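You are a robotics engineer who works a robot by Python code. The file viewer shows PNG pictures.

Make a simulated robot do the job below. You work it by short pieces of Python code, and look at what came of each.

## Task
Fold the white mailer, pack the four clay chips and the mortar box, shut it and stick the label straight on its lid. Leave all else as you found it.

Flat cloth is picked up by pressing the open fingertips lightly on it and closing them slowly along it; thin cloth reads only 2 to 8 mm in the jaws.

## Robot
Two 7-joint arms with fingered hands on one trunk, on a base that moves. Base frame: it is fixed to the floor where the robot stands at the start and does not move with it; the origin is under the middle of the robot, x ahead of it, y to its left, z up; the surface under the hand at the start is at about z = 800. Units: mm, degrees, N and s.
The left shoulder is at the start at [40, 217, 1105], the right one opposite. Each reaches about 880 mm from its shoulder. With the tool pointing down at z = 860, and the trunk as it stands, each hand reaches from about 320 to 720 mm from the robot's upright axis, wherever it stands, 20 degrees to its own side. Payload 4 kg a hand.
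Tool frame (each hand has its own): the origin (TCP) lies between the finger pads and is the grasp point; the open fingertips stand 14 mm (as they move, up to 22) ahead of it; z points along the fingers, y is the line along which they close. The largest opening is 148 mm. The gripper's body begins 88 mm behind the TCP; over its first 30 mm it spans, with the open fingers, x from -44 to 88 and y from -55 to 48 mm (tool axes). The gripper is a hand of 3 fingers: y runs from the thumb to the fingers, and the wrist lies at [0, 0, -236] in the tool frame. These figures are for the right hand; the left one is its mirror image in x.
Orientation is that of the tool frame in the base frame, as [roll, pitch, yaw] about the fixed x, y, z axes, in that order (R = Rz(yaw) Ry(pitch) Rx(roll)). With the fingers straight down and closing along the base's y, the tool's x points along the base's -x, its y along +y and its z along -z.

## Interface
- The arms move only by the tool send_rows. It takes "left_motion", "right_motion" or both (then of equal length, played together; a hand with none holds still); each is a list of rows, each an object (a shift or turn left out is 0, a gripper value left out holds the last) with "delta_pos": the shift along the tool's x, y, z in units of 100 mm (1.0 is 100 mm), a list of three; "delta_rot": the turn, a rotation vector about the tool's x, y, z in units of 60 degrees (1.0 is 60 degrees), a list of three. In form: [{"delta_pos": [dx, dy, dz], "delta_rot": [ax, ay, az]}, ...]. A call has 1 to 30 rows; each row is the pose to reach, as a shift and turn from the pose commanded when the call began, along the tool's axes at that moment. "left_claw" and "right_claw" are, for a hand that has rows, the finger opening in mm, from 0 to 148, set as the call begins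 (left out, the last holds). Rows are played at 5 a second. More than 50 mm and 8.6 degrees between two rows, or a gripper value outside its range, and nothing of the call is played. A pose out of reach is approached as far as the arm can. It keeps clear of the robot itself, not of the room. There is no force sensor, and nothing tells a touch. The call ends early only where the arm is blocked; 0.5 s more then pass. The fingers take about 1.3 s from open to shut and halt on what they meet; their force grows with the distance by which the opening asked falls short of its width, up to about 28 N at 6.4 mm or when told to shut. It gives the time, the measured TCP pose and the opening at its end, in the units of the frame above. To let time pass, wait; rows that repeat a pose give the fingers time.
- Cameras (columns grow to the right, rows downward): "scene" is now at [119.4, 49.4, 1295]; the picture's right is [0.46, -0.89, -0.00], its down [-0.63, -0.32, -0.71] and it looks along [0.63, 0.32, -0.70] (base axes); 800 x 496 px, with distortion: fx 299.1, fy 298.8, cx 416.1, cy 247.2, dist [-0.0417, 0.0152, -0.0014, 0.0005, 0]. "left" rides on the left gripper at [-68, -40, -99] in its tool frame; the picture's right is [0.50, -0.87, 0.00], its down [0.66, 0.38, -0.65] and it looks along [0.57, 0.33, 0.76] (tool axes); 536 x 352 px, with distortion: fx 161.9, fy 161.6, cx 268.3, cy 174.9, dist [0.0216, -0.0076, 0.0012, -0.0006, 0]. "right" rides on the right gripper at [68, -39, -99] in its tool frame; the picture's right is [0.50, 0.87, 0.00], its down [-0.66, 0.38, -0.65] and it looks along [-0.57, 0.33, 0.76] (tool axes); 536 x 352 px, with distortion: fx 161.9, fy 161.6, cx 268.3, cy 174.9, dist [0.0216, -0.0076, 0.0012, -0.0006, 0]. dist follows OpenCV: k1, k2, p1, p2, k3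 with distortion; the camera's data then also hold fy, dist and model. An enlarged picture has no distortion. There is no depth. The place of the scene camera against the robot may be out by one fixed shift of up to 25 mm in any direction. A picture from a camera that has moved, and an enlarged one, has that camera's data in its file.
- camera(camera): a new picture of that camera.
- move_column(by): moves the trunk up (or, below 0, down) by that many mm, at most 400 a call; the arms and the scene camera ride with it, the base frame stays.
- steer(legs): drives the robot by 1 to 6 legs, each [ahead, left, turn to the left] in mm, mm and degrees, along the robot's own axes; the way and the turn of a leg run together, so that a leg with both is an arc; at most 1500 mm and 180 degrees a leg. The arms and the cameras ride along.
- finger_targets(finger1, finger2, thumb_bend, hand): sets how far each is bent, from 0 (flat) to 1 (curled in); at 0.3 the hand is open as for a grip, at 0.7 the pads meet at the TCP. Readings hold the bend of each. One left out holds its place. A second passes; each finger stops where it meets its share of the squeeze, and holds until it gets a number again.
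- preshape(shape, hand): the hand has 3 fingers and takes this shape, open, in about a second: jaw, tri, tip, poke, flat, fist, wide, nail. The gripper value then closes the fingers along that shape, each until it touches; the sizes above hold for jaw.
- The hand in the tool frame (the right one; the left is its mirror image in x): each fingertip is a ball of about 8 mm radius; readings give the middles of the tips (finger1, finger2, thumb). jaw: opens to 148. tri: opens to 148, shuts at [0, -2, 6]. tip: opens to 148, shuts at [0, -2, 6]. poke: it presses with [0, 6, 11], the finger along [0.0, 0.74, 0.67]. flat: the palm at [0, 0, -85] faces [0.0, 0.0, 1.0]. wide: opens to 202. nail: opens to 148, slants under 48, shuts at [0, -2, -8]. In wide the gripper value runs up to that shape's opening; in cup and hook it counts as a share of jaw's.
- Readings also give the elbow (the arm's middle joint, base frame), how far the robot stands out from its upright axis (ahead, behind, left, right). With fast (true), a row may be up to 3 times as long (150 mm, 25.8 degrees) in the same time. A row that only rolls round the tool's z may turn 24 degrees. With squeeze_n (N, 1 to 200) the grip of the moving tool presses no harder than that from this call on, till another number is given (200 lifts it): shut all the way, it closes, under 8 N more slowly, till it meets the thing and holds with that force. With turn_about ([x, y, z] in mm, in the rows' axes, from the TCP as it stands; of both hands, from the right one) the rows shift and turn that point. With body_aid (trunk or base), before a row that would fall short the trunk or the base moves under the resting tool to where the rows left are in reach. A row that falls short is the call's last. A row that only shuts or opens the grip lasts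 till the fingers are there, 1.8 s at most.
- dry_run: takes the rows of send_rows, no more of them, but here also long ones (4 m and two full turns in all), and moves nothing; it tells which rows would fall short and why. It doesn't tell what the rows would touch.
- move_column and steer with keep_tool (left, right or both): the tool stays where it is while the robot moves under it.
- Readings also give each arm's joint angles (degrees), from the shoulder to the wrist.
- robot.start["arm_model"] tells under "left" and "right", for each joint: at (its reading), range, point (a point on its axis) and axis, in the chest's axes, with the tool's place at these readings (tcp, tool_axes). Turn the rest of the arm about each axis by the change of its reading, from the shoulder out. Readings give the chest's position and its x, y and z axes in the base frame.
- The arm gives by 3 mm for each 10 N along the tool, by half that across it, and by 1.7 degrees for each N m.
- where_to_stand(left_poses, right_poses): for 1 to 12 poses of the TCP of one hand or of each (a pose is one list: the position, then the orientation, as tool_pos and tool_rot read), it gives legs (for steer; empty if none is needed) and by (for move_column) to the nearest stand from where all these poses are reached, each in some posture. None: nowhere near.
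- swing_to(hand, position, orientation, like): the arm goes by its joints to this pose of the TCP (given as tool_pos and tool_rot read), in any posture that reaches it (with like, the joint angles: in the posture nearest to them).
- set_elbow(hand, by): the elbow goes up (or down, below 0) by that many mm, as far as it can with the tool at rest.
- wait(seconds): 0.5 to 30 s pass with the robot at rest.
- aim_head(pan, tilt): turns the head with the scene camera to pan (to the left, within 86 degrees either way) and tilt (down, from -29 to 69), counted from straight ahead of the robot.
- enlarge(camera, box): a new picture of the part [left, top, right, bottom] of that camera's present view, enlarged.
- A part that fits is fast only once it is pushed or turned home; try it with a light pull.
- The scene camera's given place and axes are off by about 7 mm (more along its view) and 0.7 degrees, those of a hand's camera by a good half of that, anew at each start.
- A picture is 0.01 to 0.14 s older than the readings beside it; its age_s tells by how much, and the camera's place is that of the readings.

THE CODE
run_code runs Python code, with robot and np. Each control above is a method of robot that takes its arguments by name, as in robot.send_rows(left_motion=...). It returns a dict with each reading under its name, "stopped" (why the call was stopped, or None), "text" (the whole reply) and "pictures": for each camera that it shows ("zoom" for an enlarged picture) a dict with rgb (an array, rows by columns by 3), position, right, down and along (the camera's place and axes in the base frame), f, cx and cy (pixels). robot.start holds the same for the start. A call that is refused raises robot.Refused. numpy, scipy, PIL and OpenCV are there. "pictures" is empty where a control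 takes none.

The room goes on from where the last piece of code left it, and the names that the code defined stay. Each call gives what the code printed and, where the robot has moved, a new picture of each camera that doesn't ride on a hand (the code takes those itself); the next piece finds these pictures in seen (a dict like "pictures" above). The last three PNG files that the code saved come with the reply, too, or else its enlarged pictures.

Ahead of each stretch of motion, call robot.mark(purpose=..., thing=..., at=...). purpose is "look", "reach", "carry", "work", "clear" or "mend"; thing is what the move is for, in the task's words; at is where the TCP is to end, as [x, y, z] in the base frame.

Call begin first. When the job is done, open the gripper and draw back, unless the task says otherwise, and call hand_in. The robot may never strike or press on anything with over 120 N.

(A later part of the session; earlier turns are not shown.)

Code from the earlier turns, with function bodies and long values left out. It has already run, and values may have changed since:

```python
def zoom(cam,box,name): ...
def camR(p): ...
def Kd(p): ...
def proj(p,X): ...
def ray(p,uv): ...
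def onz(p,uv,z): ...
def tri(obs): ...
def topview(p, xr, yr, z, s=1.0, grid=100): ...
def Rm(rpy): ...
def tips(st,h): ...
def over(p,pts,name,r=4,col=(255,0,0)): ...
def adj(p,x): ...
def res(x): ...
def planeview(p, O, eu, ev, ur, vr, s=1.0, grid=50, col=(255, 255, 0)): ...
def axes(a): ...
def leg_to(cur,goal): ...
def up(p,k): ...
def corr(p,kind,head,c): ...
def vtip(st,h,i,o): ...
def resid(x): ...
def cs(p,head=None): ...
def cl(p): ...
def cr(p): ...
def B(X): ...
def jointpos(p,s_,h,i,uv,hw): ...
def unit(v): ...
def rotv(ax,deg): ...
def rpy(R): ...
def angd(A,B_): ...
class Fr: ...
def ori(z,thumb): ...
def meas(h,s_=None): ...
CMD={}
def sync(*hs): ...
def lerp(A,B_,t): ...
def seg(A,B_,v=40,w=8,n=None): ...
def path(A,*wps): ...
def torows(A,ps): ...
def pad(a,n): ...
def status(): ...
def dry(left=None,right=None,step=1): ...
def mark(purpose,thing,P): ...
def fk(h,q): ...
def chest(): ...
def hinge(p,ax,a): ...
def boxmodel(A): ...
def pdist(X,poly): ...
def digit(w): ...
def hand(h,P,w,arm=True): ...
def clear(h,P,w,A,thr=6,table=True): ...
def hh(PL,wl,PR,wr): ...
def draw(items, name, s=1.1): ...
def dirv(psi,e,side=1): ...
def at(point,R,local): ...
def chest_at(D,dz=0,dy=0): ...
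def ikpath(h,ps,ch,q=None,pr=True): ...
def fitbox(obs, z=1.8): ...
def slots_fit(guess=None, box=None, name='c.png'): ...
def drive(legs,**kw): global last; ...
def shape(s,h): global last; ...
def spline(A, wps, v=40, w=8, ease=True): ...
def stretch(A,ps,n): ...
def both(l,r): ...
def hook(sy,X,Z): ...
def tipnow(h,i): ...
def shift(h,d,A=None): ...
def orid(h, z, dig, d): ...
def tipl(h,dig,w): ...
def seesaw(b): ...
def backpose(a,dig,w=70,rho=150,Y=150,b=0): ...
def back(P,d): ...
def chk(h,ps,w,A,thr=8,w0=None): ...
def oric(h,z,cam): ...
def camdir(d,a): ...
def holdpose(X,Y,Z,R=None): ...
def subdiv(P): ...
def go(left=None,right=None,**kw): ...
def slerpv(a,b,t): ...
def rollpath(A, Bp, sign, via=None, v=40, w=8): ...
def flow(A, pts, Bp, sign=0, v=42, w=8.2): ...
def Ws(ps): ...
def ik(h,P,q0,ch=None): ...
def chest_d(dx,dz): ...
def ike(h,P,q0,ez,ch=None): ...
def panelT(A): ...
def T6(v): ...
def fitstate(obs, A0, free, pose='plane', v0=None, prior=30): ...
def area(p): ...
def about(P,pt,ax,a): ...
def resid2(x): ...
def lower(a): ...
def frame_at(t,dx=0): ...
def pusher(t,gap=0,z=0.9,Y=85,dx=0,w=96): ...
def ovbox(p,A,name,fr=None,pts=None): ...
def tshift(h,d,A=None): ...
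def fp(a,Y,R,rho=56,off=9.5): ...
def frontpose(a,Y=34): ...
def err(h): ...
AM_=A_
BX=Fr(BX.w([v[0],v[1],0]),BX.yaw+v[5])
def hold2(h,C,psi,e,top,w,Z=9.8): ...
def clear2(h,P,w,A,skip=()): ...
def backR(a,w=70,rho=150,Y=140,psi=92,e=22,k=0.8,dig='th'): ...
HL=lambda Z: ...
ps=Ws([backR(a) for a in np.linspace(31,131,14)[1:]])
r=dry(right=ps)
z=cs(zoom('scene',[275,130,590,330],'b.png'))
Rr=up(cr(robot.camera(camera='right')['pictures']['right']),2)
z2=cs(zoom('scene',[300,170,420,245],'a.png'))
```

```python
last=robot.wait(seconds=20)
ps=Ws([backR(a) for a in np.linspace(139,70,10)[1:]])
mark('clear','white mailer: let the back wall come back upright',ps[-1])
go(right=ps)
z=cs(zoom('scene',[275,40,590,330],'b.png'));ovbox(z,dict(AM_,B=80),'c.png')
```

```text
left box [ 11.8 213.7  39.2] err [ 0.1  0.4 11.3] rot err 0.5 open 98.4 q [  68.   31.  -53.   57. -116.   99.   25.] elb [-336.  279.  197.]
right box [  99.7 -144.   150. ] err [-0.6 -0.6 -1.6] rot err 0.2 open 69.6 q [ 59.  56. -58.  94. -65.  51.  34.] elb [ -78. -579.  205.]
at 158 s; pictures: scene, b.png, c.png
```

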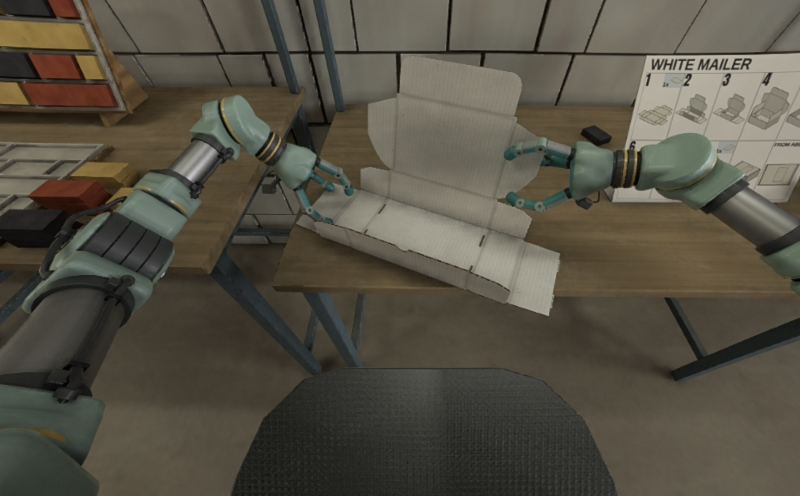

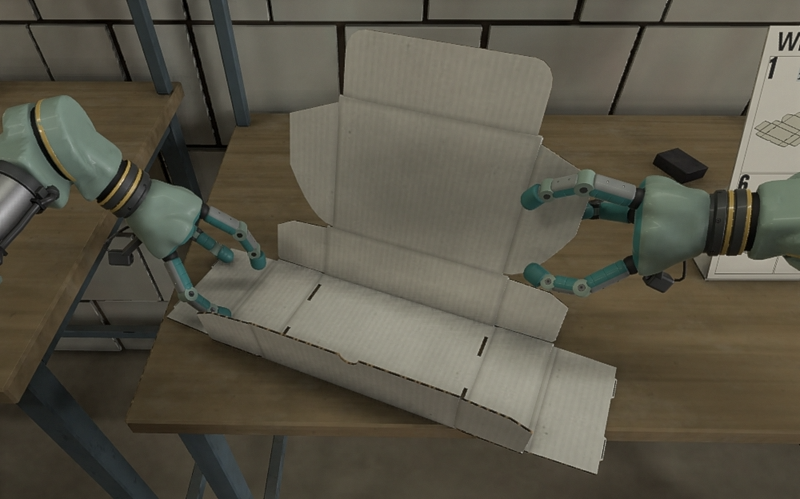

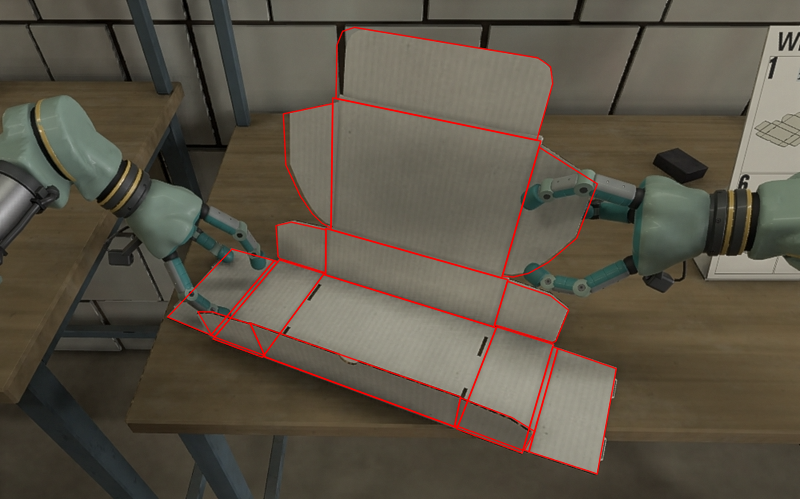

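```python
obs=[(z,(598,473),'iR',(-75.3,-276.3)),(z,(616,367),'iR',(75.3,-276.3)),(z,(168,318),'iL',(-75.3,276.3)),(z,(483,346),'base',(43.3,-119.6)),(z,(314,293),'base',(43.3,119.6)),
(z,(348,357),'F',(-154.3,0,0.9)),(z,(530,430),'FR',(-137,-200,.9)),(z,(331,226),'B',(154.3,115)),(z,(506,275),'B',(154.3,-115)),(z,(568,309),'BR',(137,-200)),(z,(279,225),'BL',(137,200)),(z,(291,113),'dL',(286.5,179.5)),(z,(339,96),'lid',(315,115)),(z,(543,137),'lid',(315,-115))]
A,v=fitstate(obs,dict(AM_,B=78),['F','B','lid'])
ovbox(z,A,'c.png')
Rr=up(cr(robot.camera(camera='right')['pictures']['right']),2);ovbox(Rr,A,'a.png')
```

```text
res mm [0.9 1.4 2.4 0.7 0.7 1.3 5.3 3.6 4.  2.3 2.4 3.3 1.4 0.5]
pose [-1.  -0.5  0.   0.   0.   0.1] {'F': 83.4, 'B': 72.4, 'lid': 4.5}
at 158 s; pictures: c.png, a.png
```

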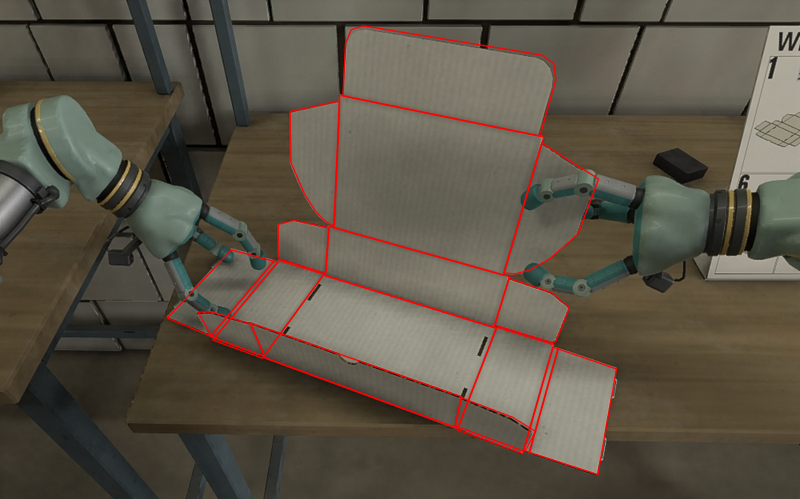

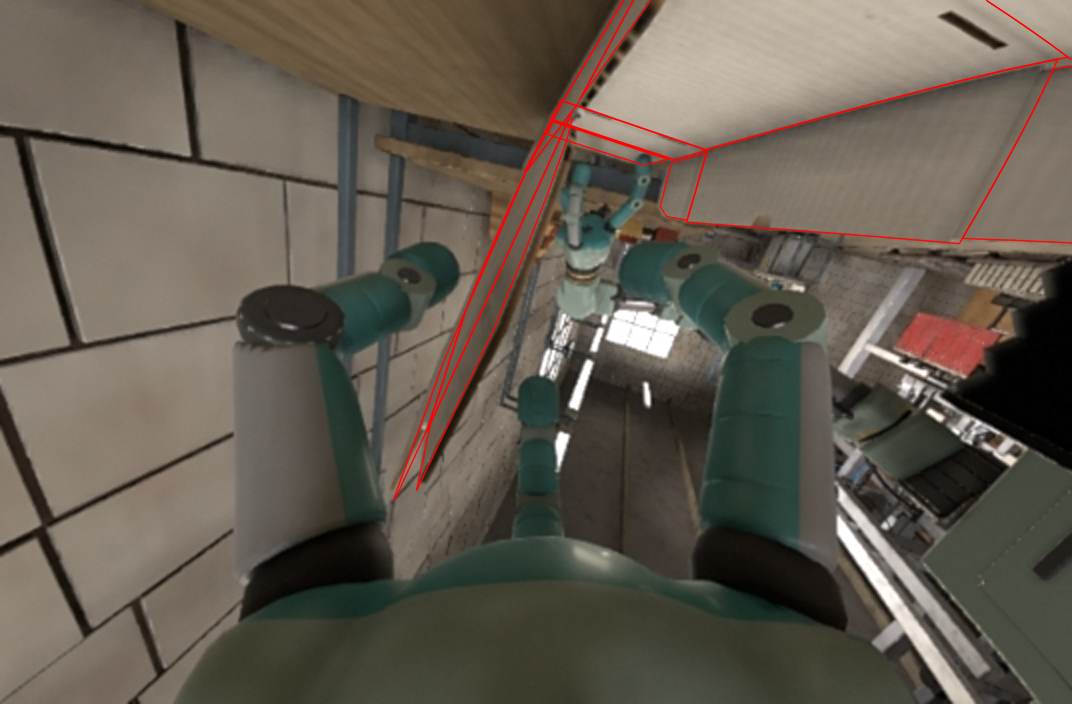

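```python
AM_.update(B=74.5,lid=3,F=83)
print(digit(202).round().tolist())
_digit=digit
def digit(w):
    if w<=148: return _digit(w)
    t=(w-148)/54.;return _digit(148)*(1-t)+t*np.array([[36,-92],[71,-52],[94,-27],[109,-12.]])
def tipl(h,dig,w):
    sx=1 if h=='right' else -1;d={'f1':(sx*.866,.5),'f2':(-sx*.866,.5),'th':(0,-1)}[dig];r=8+w/2
    return np.array([d[0]*r,d[1]*r,6 if w<=148 else digit(w)[-1][1]])
def earP(h,Y,Z,w,e=42,top='f2',X=2,psi=90):
    return hold2(h,(X,Y),psi,e,top,w,Z)
E0=earP('right',-222,26,202);E1=earP('right',-186,26,202)
print(E0[0],E1[0],[ (E1[0]+E1[1]@tipl('right',d,w)).round() for w in (202,148,100,58) for d in ('th','f1')])
rp=spline(CMD['right'],Ws([(np.array([100,-200,150.]),lerp(BX.L(CMD['right']),E0,0.15)[1]),(np.array([55,-215,110.]),lerp(BX.L(CMD['right']),E0,0.7)[1]),E0]),v=35)
chk('right',rp,202,AM_,w0=70,thr=15)
dry(right=rp+[BX.W(E1),BX.W(earP('right',-88,38,58))])
draw([(AM_,[('right',E1,202)]),(dict(AM_,FR=90,BR=90),[('right',earP('right',-135,38,58),58)]),(dict(AM_,FR=135,BR=135),[('right',earP('right',-88,38,58),58)])],'a.png')
for Y,a in ((-135,90),(-88,135)): print(clear('right',earP('right',Y,38,58),58,dict(AM_,FR=a,BR=a),20))
```

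```text
[[36.0, -93.0], [53.0, -50.0], [86.0, -21.0], [108.0, 6.0]]
[   2.   -176.62   58.47] [   2.   -140.62   58.47] [array([  96., -186.,   26.]), array([ -92., -186.,   26.]), array([  73., -164.,   24.]), array([ -69., -164.,   24.]), array([  52., -156.,   33.]), array([ -48., -156.,   33.]), array([  34., -149.,   41.]), array([ -30., -149.,   41.])]
right 7 rows {'FR': ('f1T', 14.5, 6), 'BR': ('thT', 14.5, 6)}
every row is in reach
right fingertips at the last pose, as now bent (base frame): [[175.0, 456.0, 833.0], [210.0, 500.0, 881.0], [248.0, 458.0, 834.0]]
{'FR': ('f1T', 3.6), 'BR': ('thT', 3.6)}
{'FR': ('f1T', 5.9), 'BR': ('thT', 6.0)}
at 158 s; pictures: scene, a.png
```

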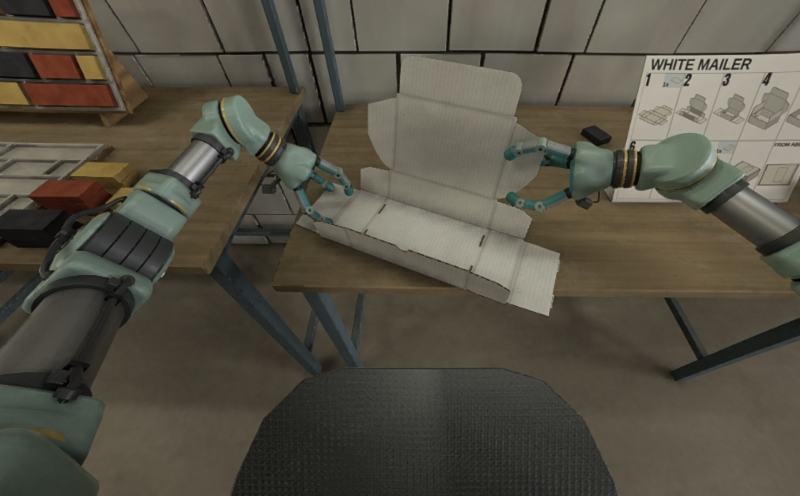

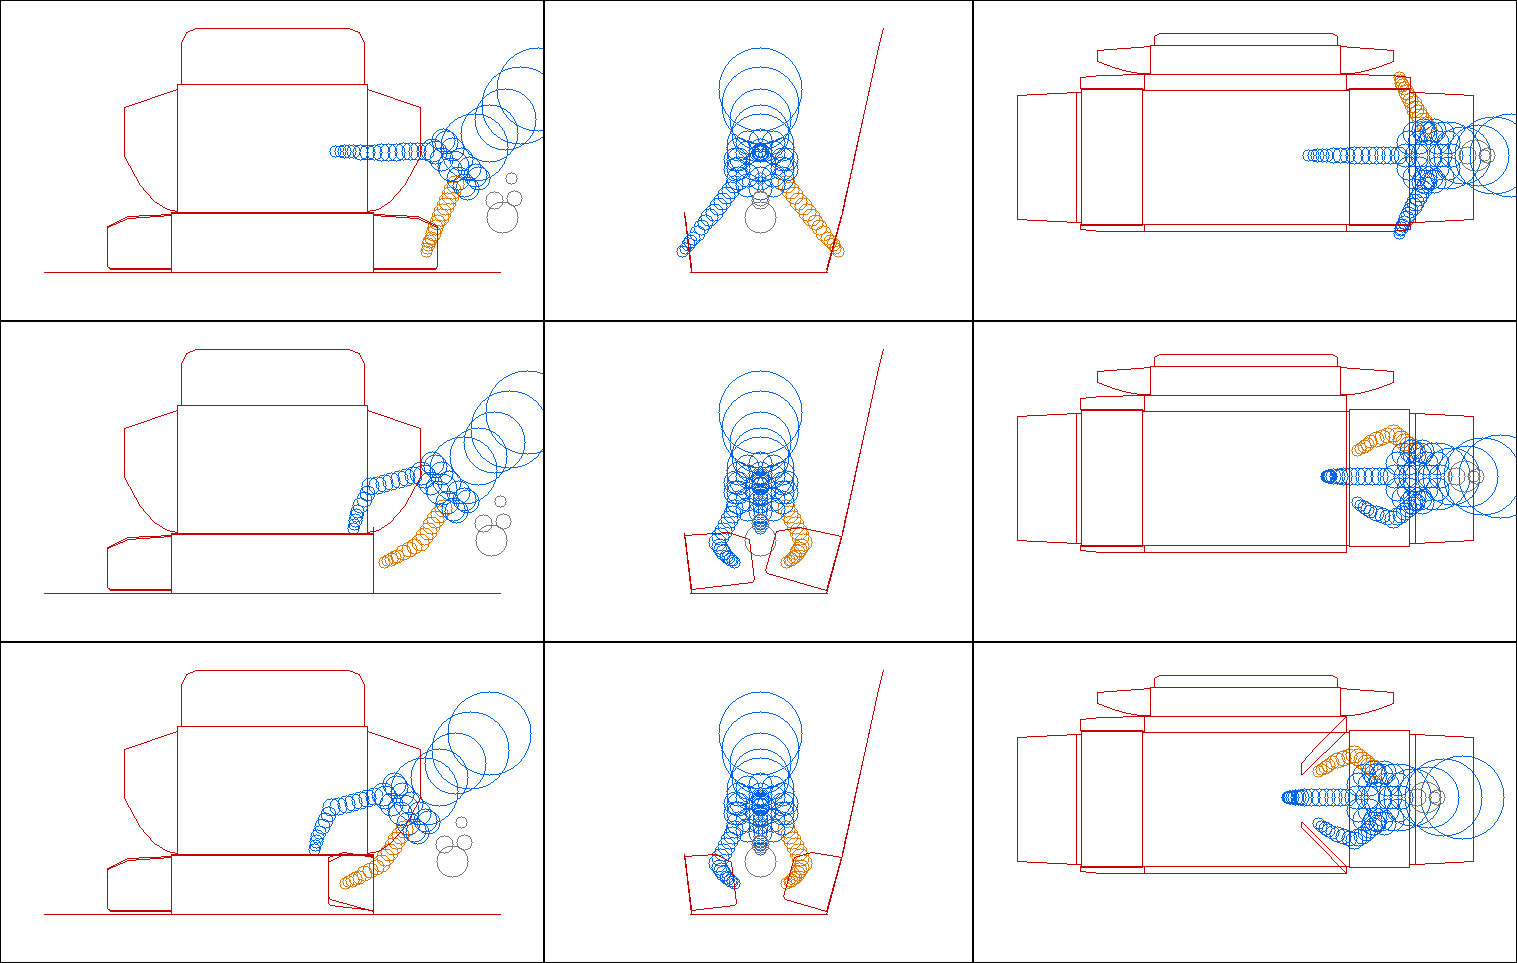

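```python
def eartip(h,dig,XYZ,w=68,e=42,top='f2',psi=90):
    R=orid(h,dirv(psi,e,1 if h=='left' else -1),top,[0,0,1]);return at(XYZ,R,tipl(h,dig,w))
def eararc(cx,sy,ph,d=54,off=13):
    sx=np.sign(cx);a=np.radians(ph)
    return [cx+sx*(-d*np.sin(a)+off*np.cos(a)),sy*(122.5+d*np.cos(a)+off*np.sin(a)),np.interp(ph,[20,90],[27,37])]
E0=eartip('right','th',[114,-182,30])
R_=BX.L(CMD['right'])
rp=spline(CMD['right'],Ws([(np.array([100,-200,143.]),lerp(R_,E0,0.25)[1]),(np.array([92,-205,100.]),lerp(R_,E0,0.75)[1]),E0]),v=35)
chk('right',rp,68,AM_,thr=18)
PH=np.linspace(0,90,7);arcB=[eartip('right','th',eararc(88.5,-1,p)) for p in PH]+[eartip('right','th',[37,y,38]) for y in (-117,-100)]
for P,p in zip(arcB,list(PH)+[108,124]): print(p,clear2('right',P,68,dict(AM_,BR=p),[('BR','th')]),clear('right',P,68,dict(AM_,BR=p),8).get('BR'))
dry(right=rp+Ws(arcB));
```

```text
right 6 rows {'dR': ('f2T', 15.6, 3), 'BR': ('thT', 14.8, 5)}
0.0 (17.2, 'f1T', 'oR') ('thT', 3.5)
15.0 (17.2, 'f1T', 'oR') ('thT', 4.1)
30.0 (18.6, 'thT', 'oR') ('thT', 4.2)
45.0 (20.8, 'thT', 'oR') ('thT', 4.1)
60.0 (22.9, 'thT', 'oR') ('thT', 4.0)
75.0 (25.1, 'thT', 'oR') ('thT', 4.0)
90.0 (20.4, 'f1p', 'FR') ('thT', 4.1)
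108 (23.0, 'f1p', 'FR') ('thT', 2.1)
124 (23.0, 'f1p', 'FR') ('thT', 1.9)
every row is in reach
right fingertips at the last pose, as now bent (base frame): [[174.0, 445.0, 835.0], [209.0, 490.0, 883.0], [247.0, 448.0, 836.0]]
at 158 s; pictures: scene
```

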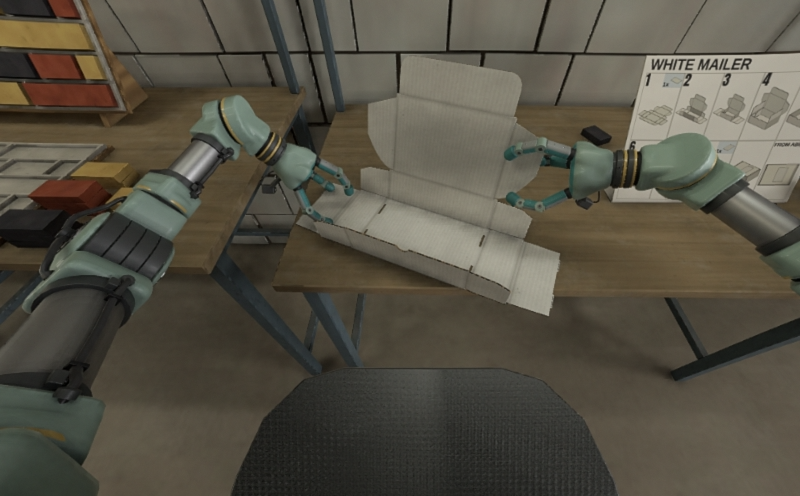

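```python
mark('reach','white mailer: back right ear',rp[-1])
if go(right=rp,show=False):
    print(BX.l(tips(last,'right')).round(1))
    mark('work','white mailer: fold the back right ear in',BX.W(arcB[-1]))
    go(right=Ws(arcB))
z=cs(zoom('scene',[400,130,600,320],'b.png'));ovbox(z,dict(AM_,BR=124),'c.png')
Rr=up(cr(robot.camera(camera='right')['pictures']['right']),2);ovbox(Rr,dict(AM_,BR=124),'a.png')
```

```text
[[  40.9 -182.6   29.6]
 [  76.5 -139.3   77.1]
 [ 114.6 -182.2   29.8]]
left box [ 11.7 213.7  39.2] err [ 0.   0.5 11.3] rot err 0.4 open 97.8 q [  68.   31.  -53.   57. -116.   99.   25.] elb [-336.  279.  197.]
right box [ -0.6 -90.6  58. ] err [-1.2 -0.2  0.4] rot err 0.4 open 68.6 q [  68.   50.  -77.  114. -114.   51.  101.] elb [ -54. -540.  216.]
at 162 s; pictures: scene, b.png, c.png, a.png
```

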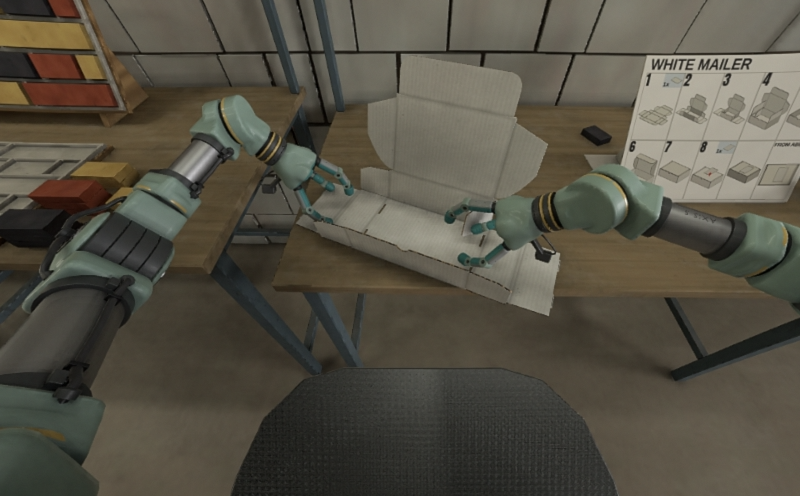

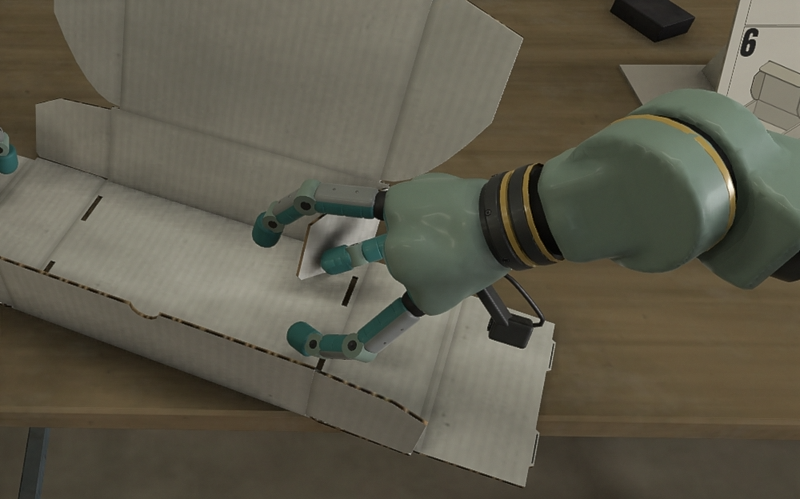

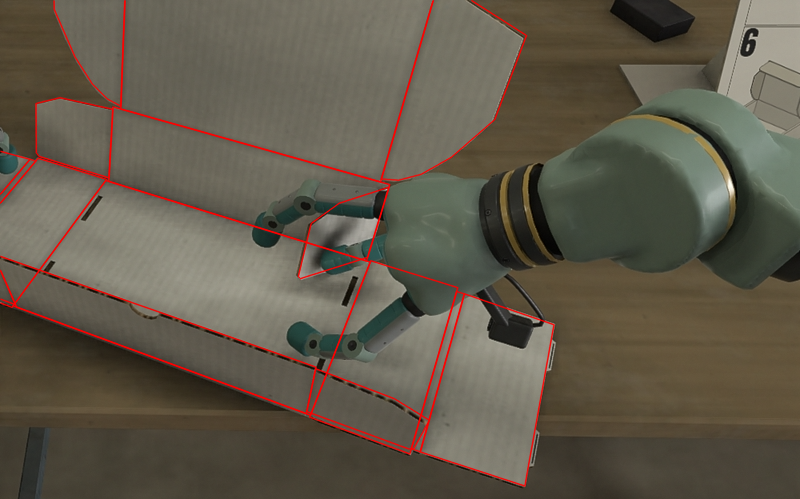

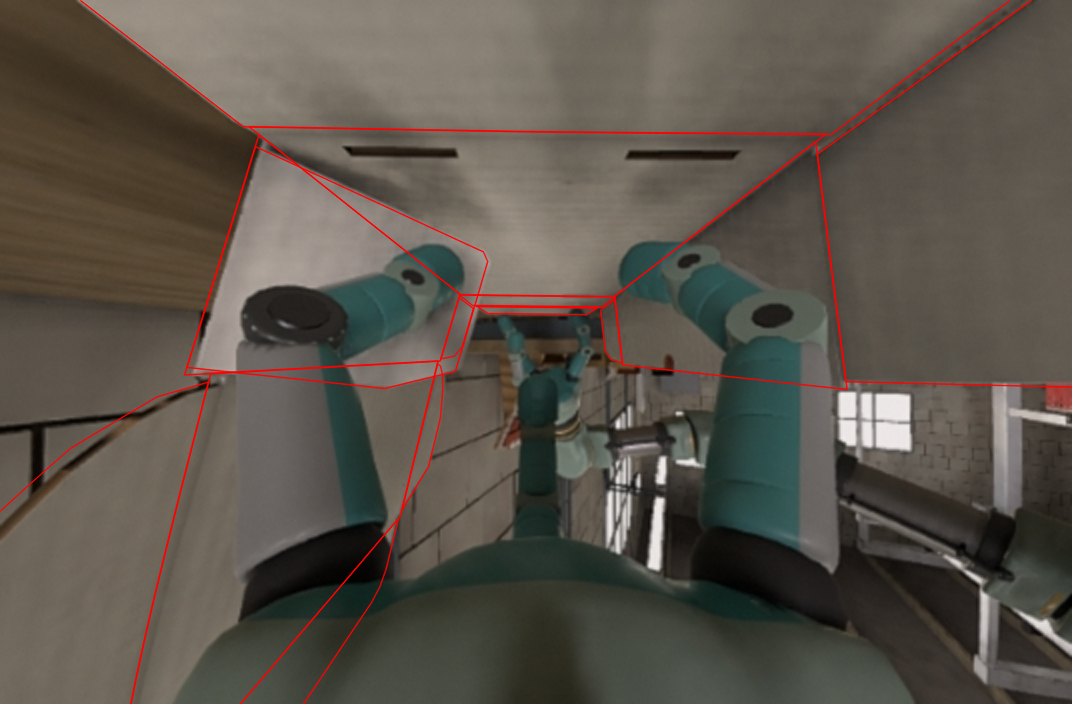

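```python
ET=lambda p:eartip('right','f1',p)
a1=[eartip('right','th',[37,-92,38])]
tr=spline(BX.W(a1[0]),Ws([ET([-42,-150,38]),ET([-58,-205,36]),ET([-86,-222,32]),ET([-108,-205,29]),ET([-108,-180,27])]),v=28)
chk('right',tr,68,dict(AM_,BR=70),thr=14)
arcF=[ET(eararc(-85.5,-1,p)) for p in PH]+[ET([-35.5,y,38]) for y in (-117,-100,-92)]
for P,p in zip(arcF,list(PH)+[108,124,132]): print(p,clear2('right',P,68,dict(AM_,FR=p,BR=max(70,p)),[('FR','f1')]),clear('right',P,68,dict(AM_,FR=p),8).get('FR'))
dry(right=Ws(a1)+tr+Ws(arcF));
```

```text
right 8 rows {'BR': ('thm', -9.4, 0), 'FR': ('f2T', 9.6, 7)}
0.0 (17.2, 'thT', 'oR') ('f1T', 5.0)
15.0 (17.2, 'thT', 'oR') ('f1T', 5.0)
30.0 (18.6, 'thT', 'oR') ('f1T', 4.9)
45.0 (12.1, 'thT', 'BR') ('f1T', 4.6)
60.0 (6.4, 'thT', 'BR') ('f1T', 4.4)
75.0 (3.1, 'thT', 'BR') ('f1T', 4.2)
90.0 (4.1, 'thT', 'BR') ('f1T', 4.1)
108 (2.1, 'thT', 'BR') ('f1T', 1.3)
124 (1.7, 'thT', 'BR') ('f1T', 0.4)
132 (3.5, 'thT', 'BR') ('f1T', 1.9)
every row is in reach
right fingertips at the last pose, as now bent (base frame): [[174.0, 453.0, 835.0], [209.0, 498.0, 883.0], [246.0, 456.0, 837.0]]
at 162 s; pictures: scene
```

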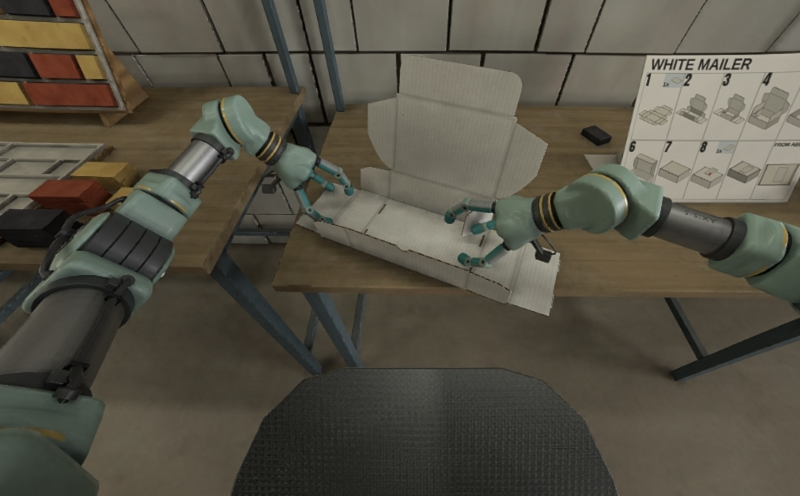

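```python
go(right=Ws(a1),show=False)
mark('reach','white mailer: front right ear',tr[-1])
go(right=tr)
z=cs(zoom('scene',[400,130,600,320],'b.png'));ovbox(z,dict(AM_,BR=70),'c.png')
Rr=up(cr(robot.camera(camera='right')['pictures']['right']),2);ovbox(Rr,dict(AM_,BR=70),'a.png')
```

```text
left box [ 11.7 213.7  39.2] err [ 0.   0.5 11.3] rot err 0.5 open 97.7 q [  68.   31.  -53.   56. -116.   99.   25.] elb [-341.  277.  200.]
right box [ -71.8 -170.4   45.9] err [-0.2 -0.  -0.7] rot err 0.3 open 69.9 q [  61.   65.  -78.  133. -122.   46.  109.] elb [-102. -623.  222.]
at 165 s; pictures: scene, b.png, c.png, a.png
```

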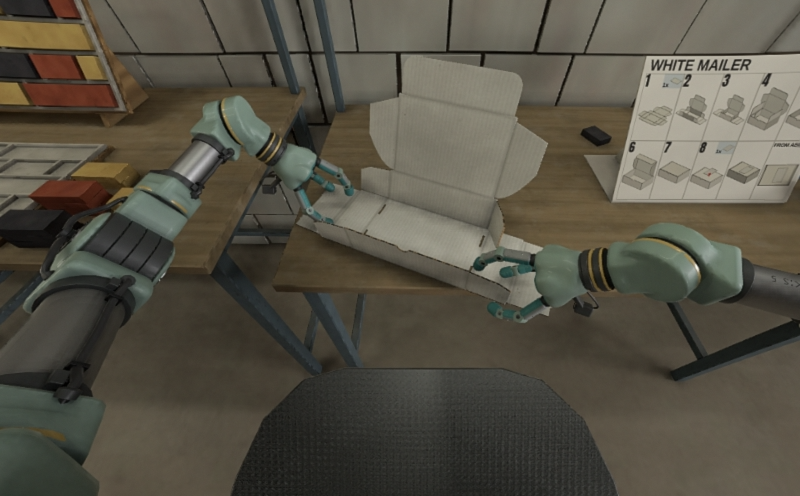

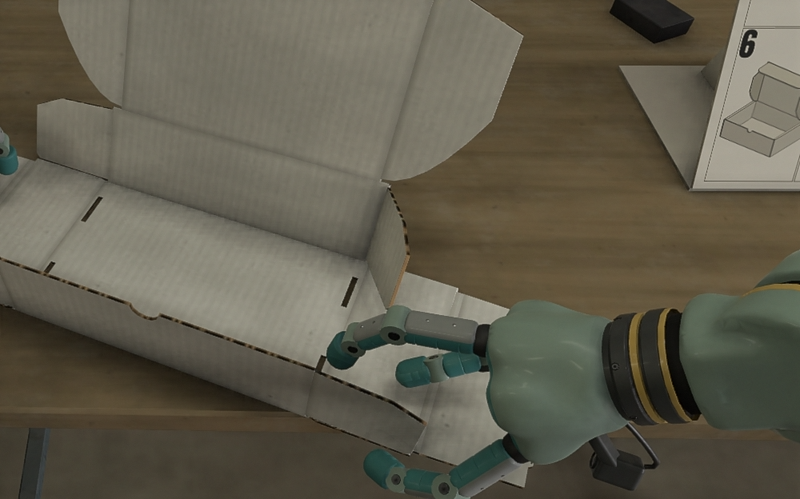

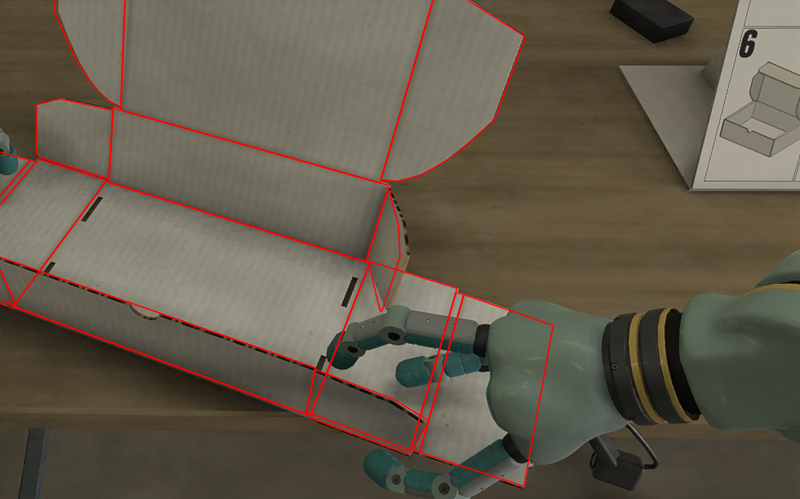

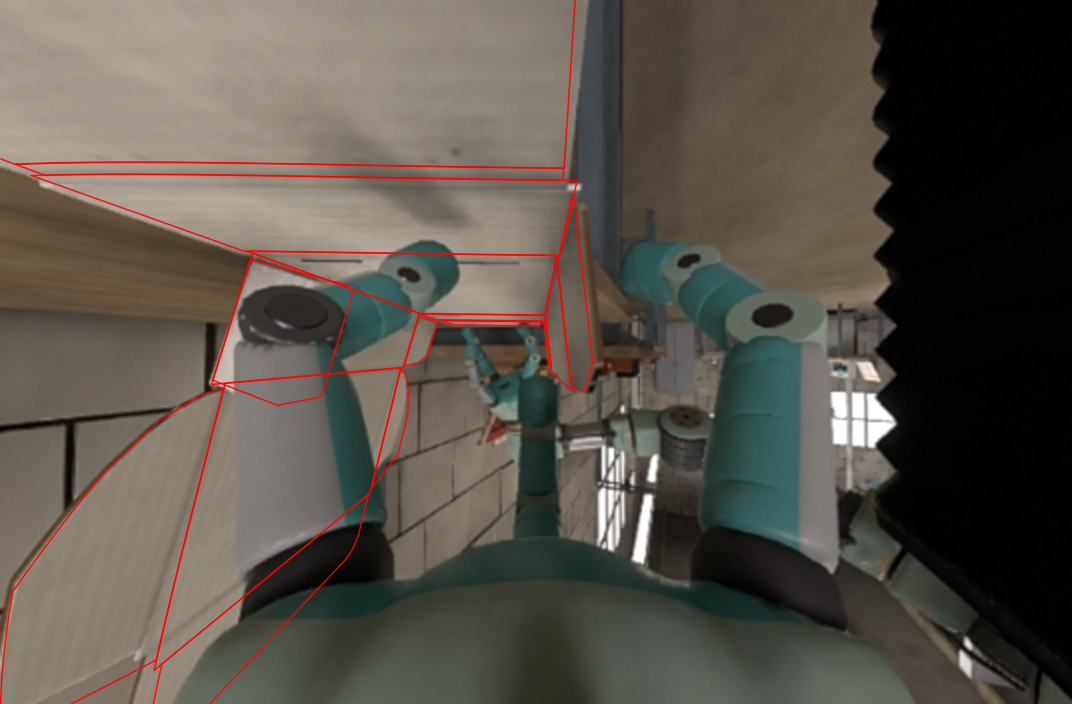

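```python
arcF=[ET(p) for p in ([-98,-181,27],[-82,-185,27],[-66,-184,29],[-50,-177,31],[-39,-165,34],[-35.5,-149,36],[-35.5,-133,38],[-35.5,-117,38],[-35.5,-101,38],[-35.5,-88,38])]
mark('work','white mailer: fold both right ears in',BX.W(arcF[-1]))
go(right=Ws(arcF))
z=cs(zoom('scene',[400,130,600,320],'b.png'));ovbox(z,dict(AM_,BR=135,FR=135),'c.png')
Rr=up(cr(robot.camera(camera='right')['pictures']['right']),2);ovbox(Rr,dict(AM_,BR=135,FR=135),'a.png')
```

```text
left box [ 11.7 213.7  39.2] err [ 0.   0.5 11.3] rot err 0.6 open 97.7 q [  68.   31.  -53.   57. -116.   99.   26.] elb [-341.  277.  200.]
right box [ -0.6 -76.8  57.6] err [-1.5  1.7 -0. ] rot err 0.4 open 69.3 q [  69.   48.  -78.  113. -115.   51.  102.] elb [ -48. -530.  216.]
at 167 s; pictures: scene, b.png, c.png, a.png
```

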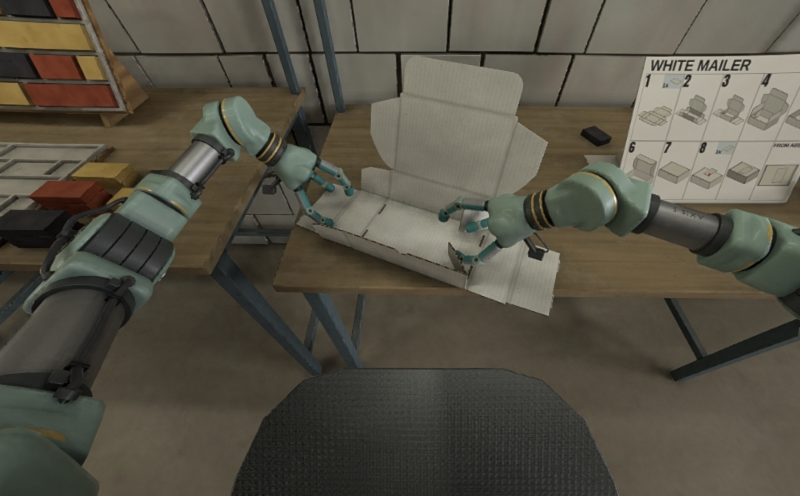

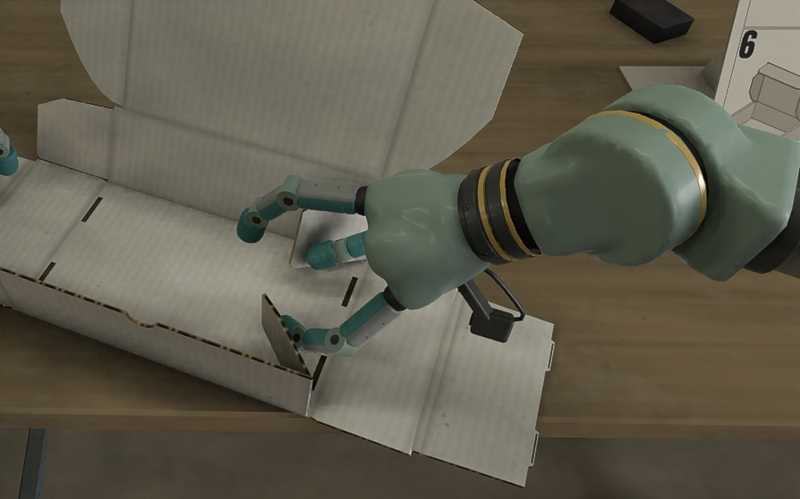

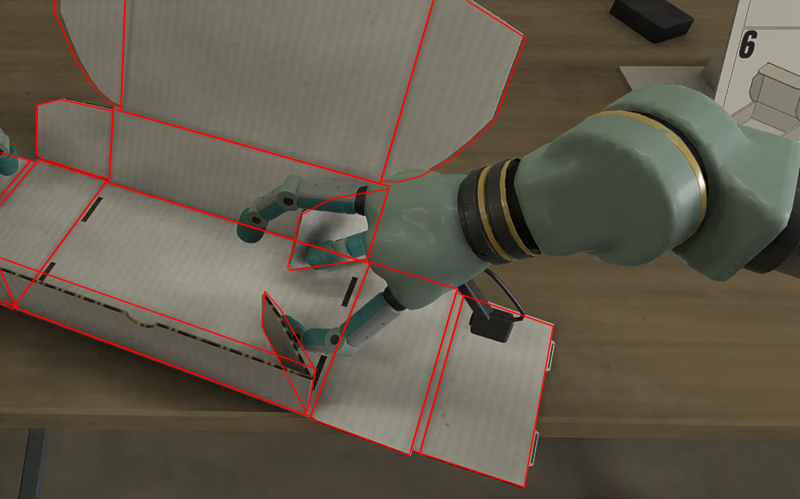

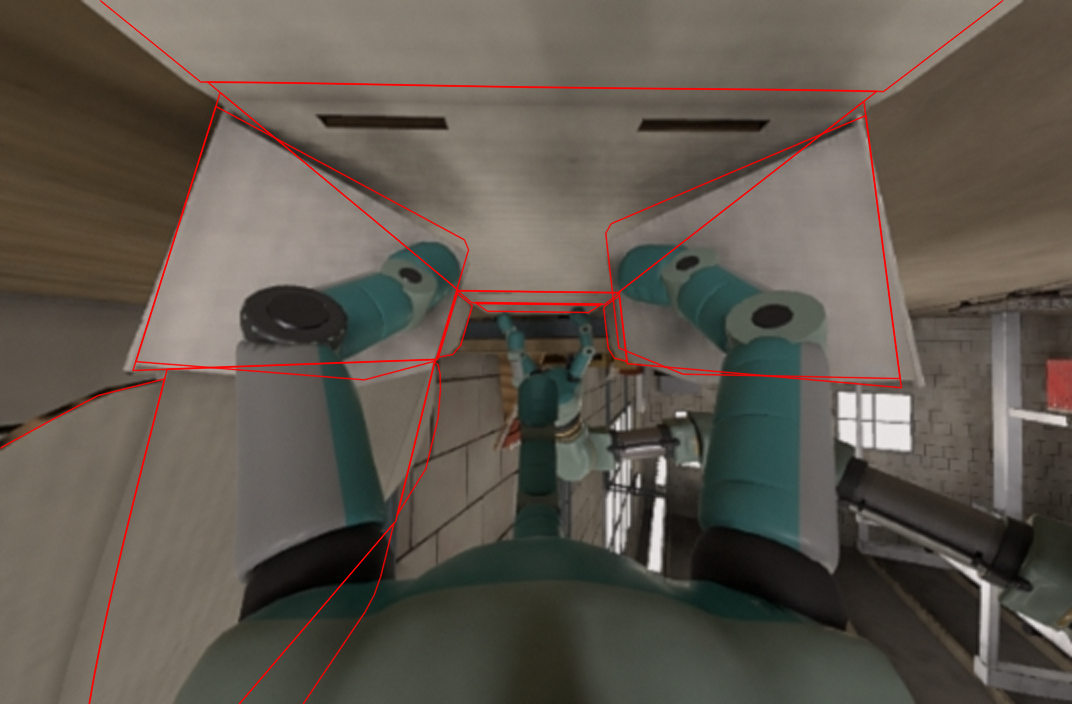

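```python
AM_.update(B=75.5,F=82,FR=76,BR=76)
def thR(p,psi=80,e=12,w=70,dig='th'):
    R=orid('right',dirv(psi,90-1e-3 if e==90 else e,-1),dig,[np.sin(np.radians(e))*-np.cos(np.radians(psi)),-np.sin(np.radians(e))*np.sin(np.radians(psi)),-np.cos(np.radians(e))]);return at(p,R,tipl('right',dig,w))
def innertip(ph,X=-60,s=48,off=13.5):
    a=np.radians(ph);return [X,-202-s*np.cos(a)-off*np.sin(a),2+s*np.sin(a)-off*np.cos(a)]
L3=lambda Z:at([0,-165,Z],orid('left',[0,0,-1],'f2',[0,-1,0]),tipl('left','f2',110))
print(clear('left',L3(15),110,AM_,20))
q=ikpath('left',flow(CMD['left'],[(0.5,BX.w([0,40,150]))],BX.W(L3(15))),chest())
for psi in (70,85):
  for dig in ('th','f1'):
    print(psi,dig)
    ps=flow(CMD['right'],[(0.5,BX.w([-30,-230,70]))],BX.W(thR([-60,-295,-16],psi,dig=dig)))+Ws([thR(innertip(p),psi,dig=dig) for p in np.linspace(0,105,8)])
    ikpath('right',ps,chest())
for p in (0,20,45,75,105):
    P=thR(innertip(p));print(p,clear('right',P,70,dict(AM_,iR=p),15),hh(L3(15),110,P,70))
```

```text
{'base': ('f1T', 5.2), 'F': ('f1m', 16.9), 'FR': ('f2p', 15.9), 'BR': ('f2p', 17.9), 'oR': ('f2T', 5.2), 'table': ('f1T', 7.0)}
    0 [  68.   31.  -54.   63. -118.   99.   30.] 0.0 elbow [-337.  277.  206.]
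    2 [  74.   30.  -58.   75. -123.  105.   39.] 0.0 elbow [-322.  273.  236.]
    5 [  84.   19.  -68.   82. -129.  113.   46.] 0.0 elbow [-266.  226.  286.]
    8 [  85.    5.  -79.   78. -134.  115.   46.] 0.0 elbow [-217.  144.  280.]
    10 [  81.   -4.  -85.   70. -137.  112.   43.] 0.0 elbow [-202.   91.  253.]
70 th
    0 [  65.   55.  -75.  118. -114.   47.  109.] 0.0 elbow [ -69. -573.  215.]
    4 [  46.   79.  -70.  130. -107.   18.  134.] 0.0 elbow [-164. -690.  246.]
    6 [  49.   85.  -84.  131. -109.   -2.  154.] 0.0 elbow [-189. -710.  269.]
    9 [  39.   85.  -91.  127. -101.  -30.  169.] 0.0 elbow [-197. -714.  257.]
    13 [ 45.  82. -89. 135. -69. -22. 138.] 0.0 elbow [-181. -702.  250.]
    17 [ 57.  76. -95. 139. -38. -26. 112.] 0.0 elbow [-150. -678.  242.]
70 f1
    0 [  66.   56.  -77.  118. -114.   45.   97.] 0.0 elbow [ -69. -575.  220.]
    4 [  54.   83.  -84.  131. -106.    6.   71.] 0.0 elbow [-177. -702.  265.]
    8 [ 41.  79. -91. 130. -81. -26.  27.] 0.0 elbow [-177. -696.  232.]
    12 [ 48.  81. -90. 137. -61. -22.  11.] 0.0 elbow [-177. -700.  250.]
    15 [ 57.  76. -95. 139. -38. -26.  -8.] 0.0 elbow [-150. -678.  242.]
85 th
    0 [  65.   55.  -75.  117. -110.   47.  104.] 0.0 elbow [ -69. -573.  216.]
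    4 [ 42.  79. -64. 124. -65.  25.  90.] 0.0 elbow [-168. -692.  242.]
    6 [ 17.  83. -48. 121. -25.  24.  58.] 0.0 elbow [-197. -712.  246.]
    8 [  0.  80. -40. 116.  -4.  32.  39.] 0.0 elbow [-213. -716.  226.]
    12 [ 17.  79. -50. 125.  -9.  19.  57.] 0.0 elbow [-194. -704.  224.]
    16 [ 38.  76. -67. 129. -17.   9.  74.] 0.0 elbow [-164. -684.  223.]
85 f1
    0 [  66.   55.  -77.  117. -110.   46.   93.] 0.0 elbow [ -67. -571.  220.]
    4 [ 43.  79. -65. 124. -66.  24.  25.] 0.0 elbow [-166. -691.  243.]
    5 [ 26.  81. -52. 123. -49.  24.  -2.] 0.0 elbow [-186. -704.  241.]
    8 [-16.  74. -18. 116. -25.  33. -62.] 0.0 elbow [-240. -718.  193.]
    12 [  3.  75. -32. 125. -30.  21. -44.] 0.0 elbow [-209. -706.  201.]
    16 [ 28.  74. -55. 129. -41.  11. -23.] 0.0 elbow [-172. -685.  208.]
0 {'iR': ('thT', 3.5)} ('f2m', 'f2T', 58.2)
20 {'iR': ('thT', 3.5)} ('f2p', 'f2T', 59.0)
45 {'iR': ('thT', 3.5)} ('f2p', 'f2T', 56.4)
75 {'iR': ('thT', 3.4)} ('f2p', 'f2T', 49.5)
105 {'iR': ('thT', 2.8)} ('f2p', 'f2T', 34.0)
at 167 s; pictures: none, as the robot has not moved
```

```python
for psi,e in ((82,28),(90,26)):
    print(psi,e)
    pre=flow(CMD['right'],[(0.5,BX.w([-30,-230,70]))],BX.W(thR([-60,-295,-16],psi,e)))
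    ps=pre+Ws([thR(innertip(p),psi,e) for p in np.linspace(0,105,8)])
    q=ikpath('right',ps,chest());print(len(pre))
    ps=Ws([thR([-74,-190,-14],psi,e),thR([-60,-175,30],psi,e+5),thR([-30,-140,55],90,50),thR([0,-139,50],90,65),thR([0,-139,30],90,72,10)])
    ikpath('right',spline(ps[0],ps[1:]),chest(),q)
    for p in (0,20,45,75,105):
        P=thR(innertip(p),psi,e);print(p,clear('right',P,70,dict(AM_,iR=p),15),hh(L3(15),110,P,70))
```

```text
82 28
    0 [  66.   55.  -76.  117. -112.   49.  105.] 0.0 elbow [ -66. -568.  219.]
    4 [ 54.  78. -72. 127. -93.  32. 118.] 0.0 elbow [-154. -684.  253.]
    8 [ 35.  85. -70. 127. -52.  12. 105.] 0.0 elbow [-193. -712.  262.]
    9 [  33.   78.  -64.  129. -101.   16.  153.] 0.0 elbow [-174. -692.  226.]
    12 [  37.   79.  -61.  133. -105.   21.  160.] 0.0 elbow [-173. -695.  240.]
    16 [  36.   70.  -51.  136. -120.   36.  172.] 0.0 elbow [-151. -666.  201.]
9
    0 [  32.   62.  -48.  134. -131.   47.  172.] 0.0 elbow [-143. -635.  155.]
    1 [  45.   57.  -52.  132. -129.   61.  168.] 0.0 elbow [-107. -599.  165.]
    3 [  63.   46.  -61.  120. -125.   80.  158.] 0.0 elbow [ -51. -525.  199.]
    5 [  74.   39.  -72.  109. -128.   94.  153.] 0.0 elbow [ -27. -471.  234.]
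    6 [  74.   40.  -75.  109. -129.   96.  151.] 0.0 elbow [ -28. -477.  231.]
0 {'iR': ('thm', 1.1)} ('f2m', 'f2T', 40.7)
20 {'iR': ('thT', 3.5)} ('f2p', 'f2T', 41.3)
45 {'iR': ('thT', 3.5)} ('f2p', 'f2T', 37.6)
75 {'iR': ('thT', 3.4)} ('f2p', 'f2T', 31.4)
105 {'iR': ('thT', 2.8)} ('f2p', 'f2T', 16.7)
90 26
    0 [  66.   55.  -76.  117. -110.   49.  103.] 0.0 elbow [ -67. -571.  219.]
    4 [ 51.  79. -70. 124. -76.  33. 101.] 0.0 elbow [-161. -689.  254.]
    8 [ 46.  78. -77. 123. -56.  20. 104.] 0.0 elbow [-162. -687.  237.]
    12 [ 56.  79. -79. 128. -68.  22. 123.] 0.0 elbow [-158. -687.  256.]
    15 [ 63.  74. -82. 130. -86.  22. 145.] 0.0 elbow [-133. -665.  251.]
8
    0 [  60.   68.  -82.  129. -107.   25.  162.] 0.0 elbow [-114. -640.  228.]
    1 [  68.   63.  -82.  128. -113.   39.  168.] 0.0 elbow [ -87. -610.  238.]
    3 [  82.   50.  -86.  120. -115.   61.  168.] 0.0 elbow [ -40. -535.  272.]
    5 [  89.   41.  -93.  109. -113.   75.  161.] 0.0 elbow [ -20. -476.  302.]
    6 [  89.   41.  -97.  109. -116.   77.  161.] 0.0 elbow [ -20. -478.  299.]
0 {'iR': ('thm', 2.1)} ('f2m', 'f2T', 38.8)
20 {'iR': ('thT', 3.5)} ('f2p', 'f2T', 39.4)
45 {'iR': ('thT', 3.5)} ('f2p', 'f2T', 36.3)
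75 {'iR': ('thT', 3.4)} ('f2p', 'f2T', 31.0)
105 {'iR': ('thT', 2.8)} ('f2p', 'f2T', 17.2)
at 167 s; pictures: none, as the robot has not moved
```

```python
fR=lambda p,psi=88,e=26,w=70:thR(p,psi,e,w,'f1')
P0=BX.L(CMD['right']);Pin=fR([-60,-252,-16]);Ppre=fR([-62,-297,-14])
r1=[(P0[0]+[0,-45,0],P0[1]),(P0[0]+[0,-90,4],lerp(P0,Ppre,0.1)[1])]
r2=spline(BX.W(r1[-1]),Ws([(np.array([-28,-250,62.]),lerp(P0,Ppre,0.65)[1]),(Ppre[0]+[3,0,15],Ppre[1]),Ppre]),v=36)+seg(BX.W(Ppre),BX.W(Pin),v=24)
chk('right',r2,70,AM_,thr=15)
L0=BX.L(CMD['left'])
l2=spline(CMD['left'],Ws([(L0[0]+[0,-4,45],L0[1]),(np.array([0,100,125.]),lerp(L0,L3(0),0.45)[1]),(np.array([0,-40,135.]),lerp(L0,L3(0),0.9)[1]),L3(95),L3(60)]),v=45)+seg(BX.W(L3(60)),BX.W(L3(22)),v=20)
chk('left',l2,110,AM_,thr=15)
print(np.round([BX.l(p[0]) for p in l2]))
dry(pad([CMD['left']],2)+l2,Ws(r1)+r2)
ikpath('right',Ws(r1)+r2+Ws([fR(innertip(p)) for p in np.linspace(0,105,8)]),chest());
```

```text
right 10 rows {'iR': ('f1T', 7.0, 8), 'table': ('cam', 14.6, 9)}
left 12 rows {'base': ('f1T', 12.2, 11), 'oR': ('f2T', 12.2, 11), 'table': ('f1T', 14.0, 11)}
[[  12.  210.   71.]
 [   9.  188.   96.]
 [   4.  149.  114.]
 [   0.  107.  124.]
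 [  -1.   65.  129.]
 [  -0.   22.  133.]
 [  -0.  -21.  135.]
 [   0.  -63.  131.]
 [   0.  -99.  108.]
 [   0. -102.   66.]
 [   0. -102.   47.]
 [   0. -102.   28.]]
every row is in reach
left fingertips at the last pose, as now bent (base frame): [[153.0, 473.0, 821.0], [212.0, 420.0, 817.0], [266.0, 478.0, 822.0]]
right fingertips at the last pose, as now bent (base frame): [[154.0, 293.0, 782.0], [118.0, 321.0, 840.0], [192.0, 321.0, 840.0]]
    0 [  67.   55.  -77.  115. -109.   50.   96.] 0.0 elbow [ -65. -570.  223.]
    5 [ 54.  78. -74. 124. -82.  30.  38.] 0.0 elbow [-155. -684.  253.]
    8 [ 38.  85. -67. 124. -46.  24. -22.] 0.0 elbow [-192. -712.  268.]
    10 [ 37.  81. -70. 124. -48.  20. -25.] 0.0 elbow [-180. -701.  245.]
    15 [ 53.  80. -79. 128. -68.  19.   3.] 0.0 elbow [-164. -692.  256.]
    19 [ 61.  74. -81. 131. -95.  21.  34.] 0.0 elbow [-135. -667.  249.]
at 167 s; pictures: scene
```

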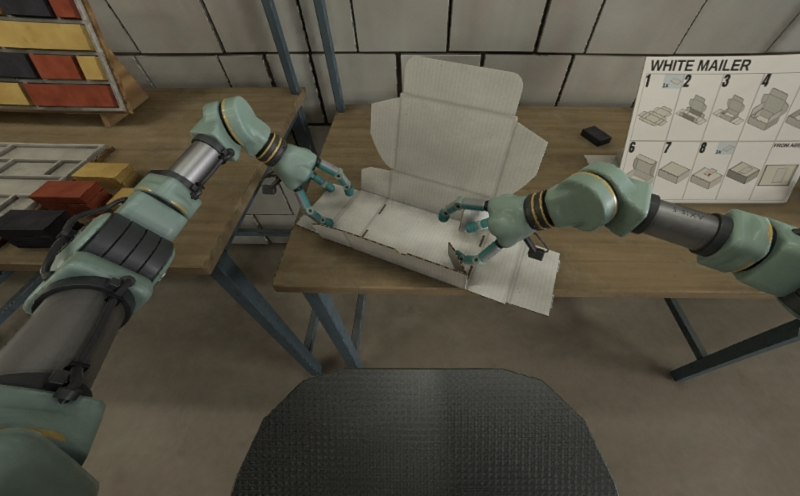

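```python
last=robot.wait(seconds=5)
mark('reach','white mailer: right inner wall, under its overhanging corner',r2[-1])
go(right=Ws(r1)+r2)
print(BX.l(tips(last,'right')).round(1))
z=cs(zoom('scene',[400,130,600,320],'b.png'));ovbox(z,AM_,'c.png')
Rr=up(cr(robot.camera(camera='right')['pictures']['right']),2);ovbox(Rr,AM_,'a.png')
```

```text
left box [ 11.6 213.7  39.2] err [-0.1  0.5 11.3] rot err 0.6 open 97.9 q [  68.   31.  -53.   56. -116.   99.   25.] elb [-341.  277.  200.]
right box [ -61.7 -238.4   24.9] err [-2.1  0.1 -0.4] rot err 0.3 open 70.4 q [ 42.  78. -75. 125. -58.  16. -12.] elb [-169. -687.  236.]
[[ -62.5 -252.3  -17.1]
 [ -98.6 -222.1   41.3]
 [ -23.8 -225.    42.2]]
at 175 s; pictures: scene, b.png, c.png, a.png
```

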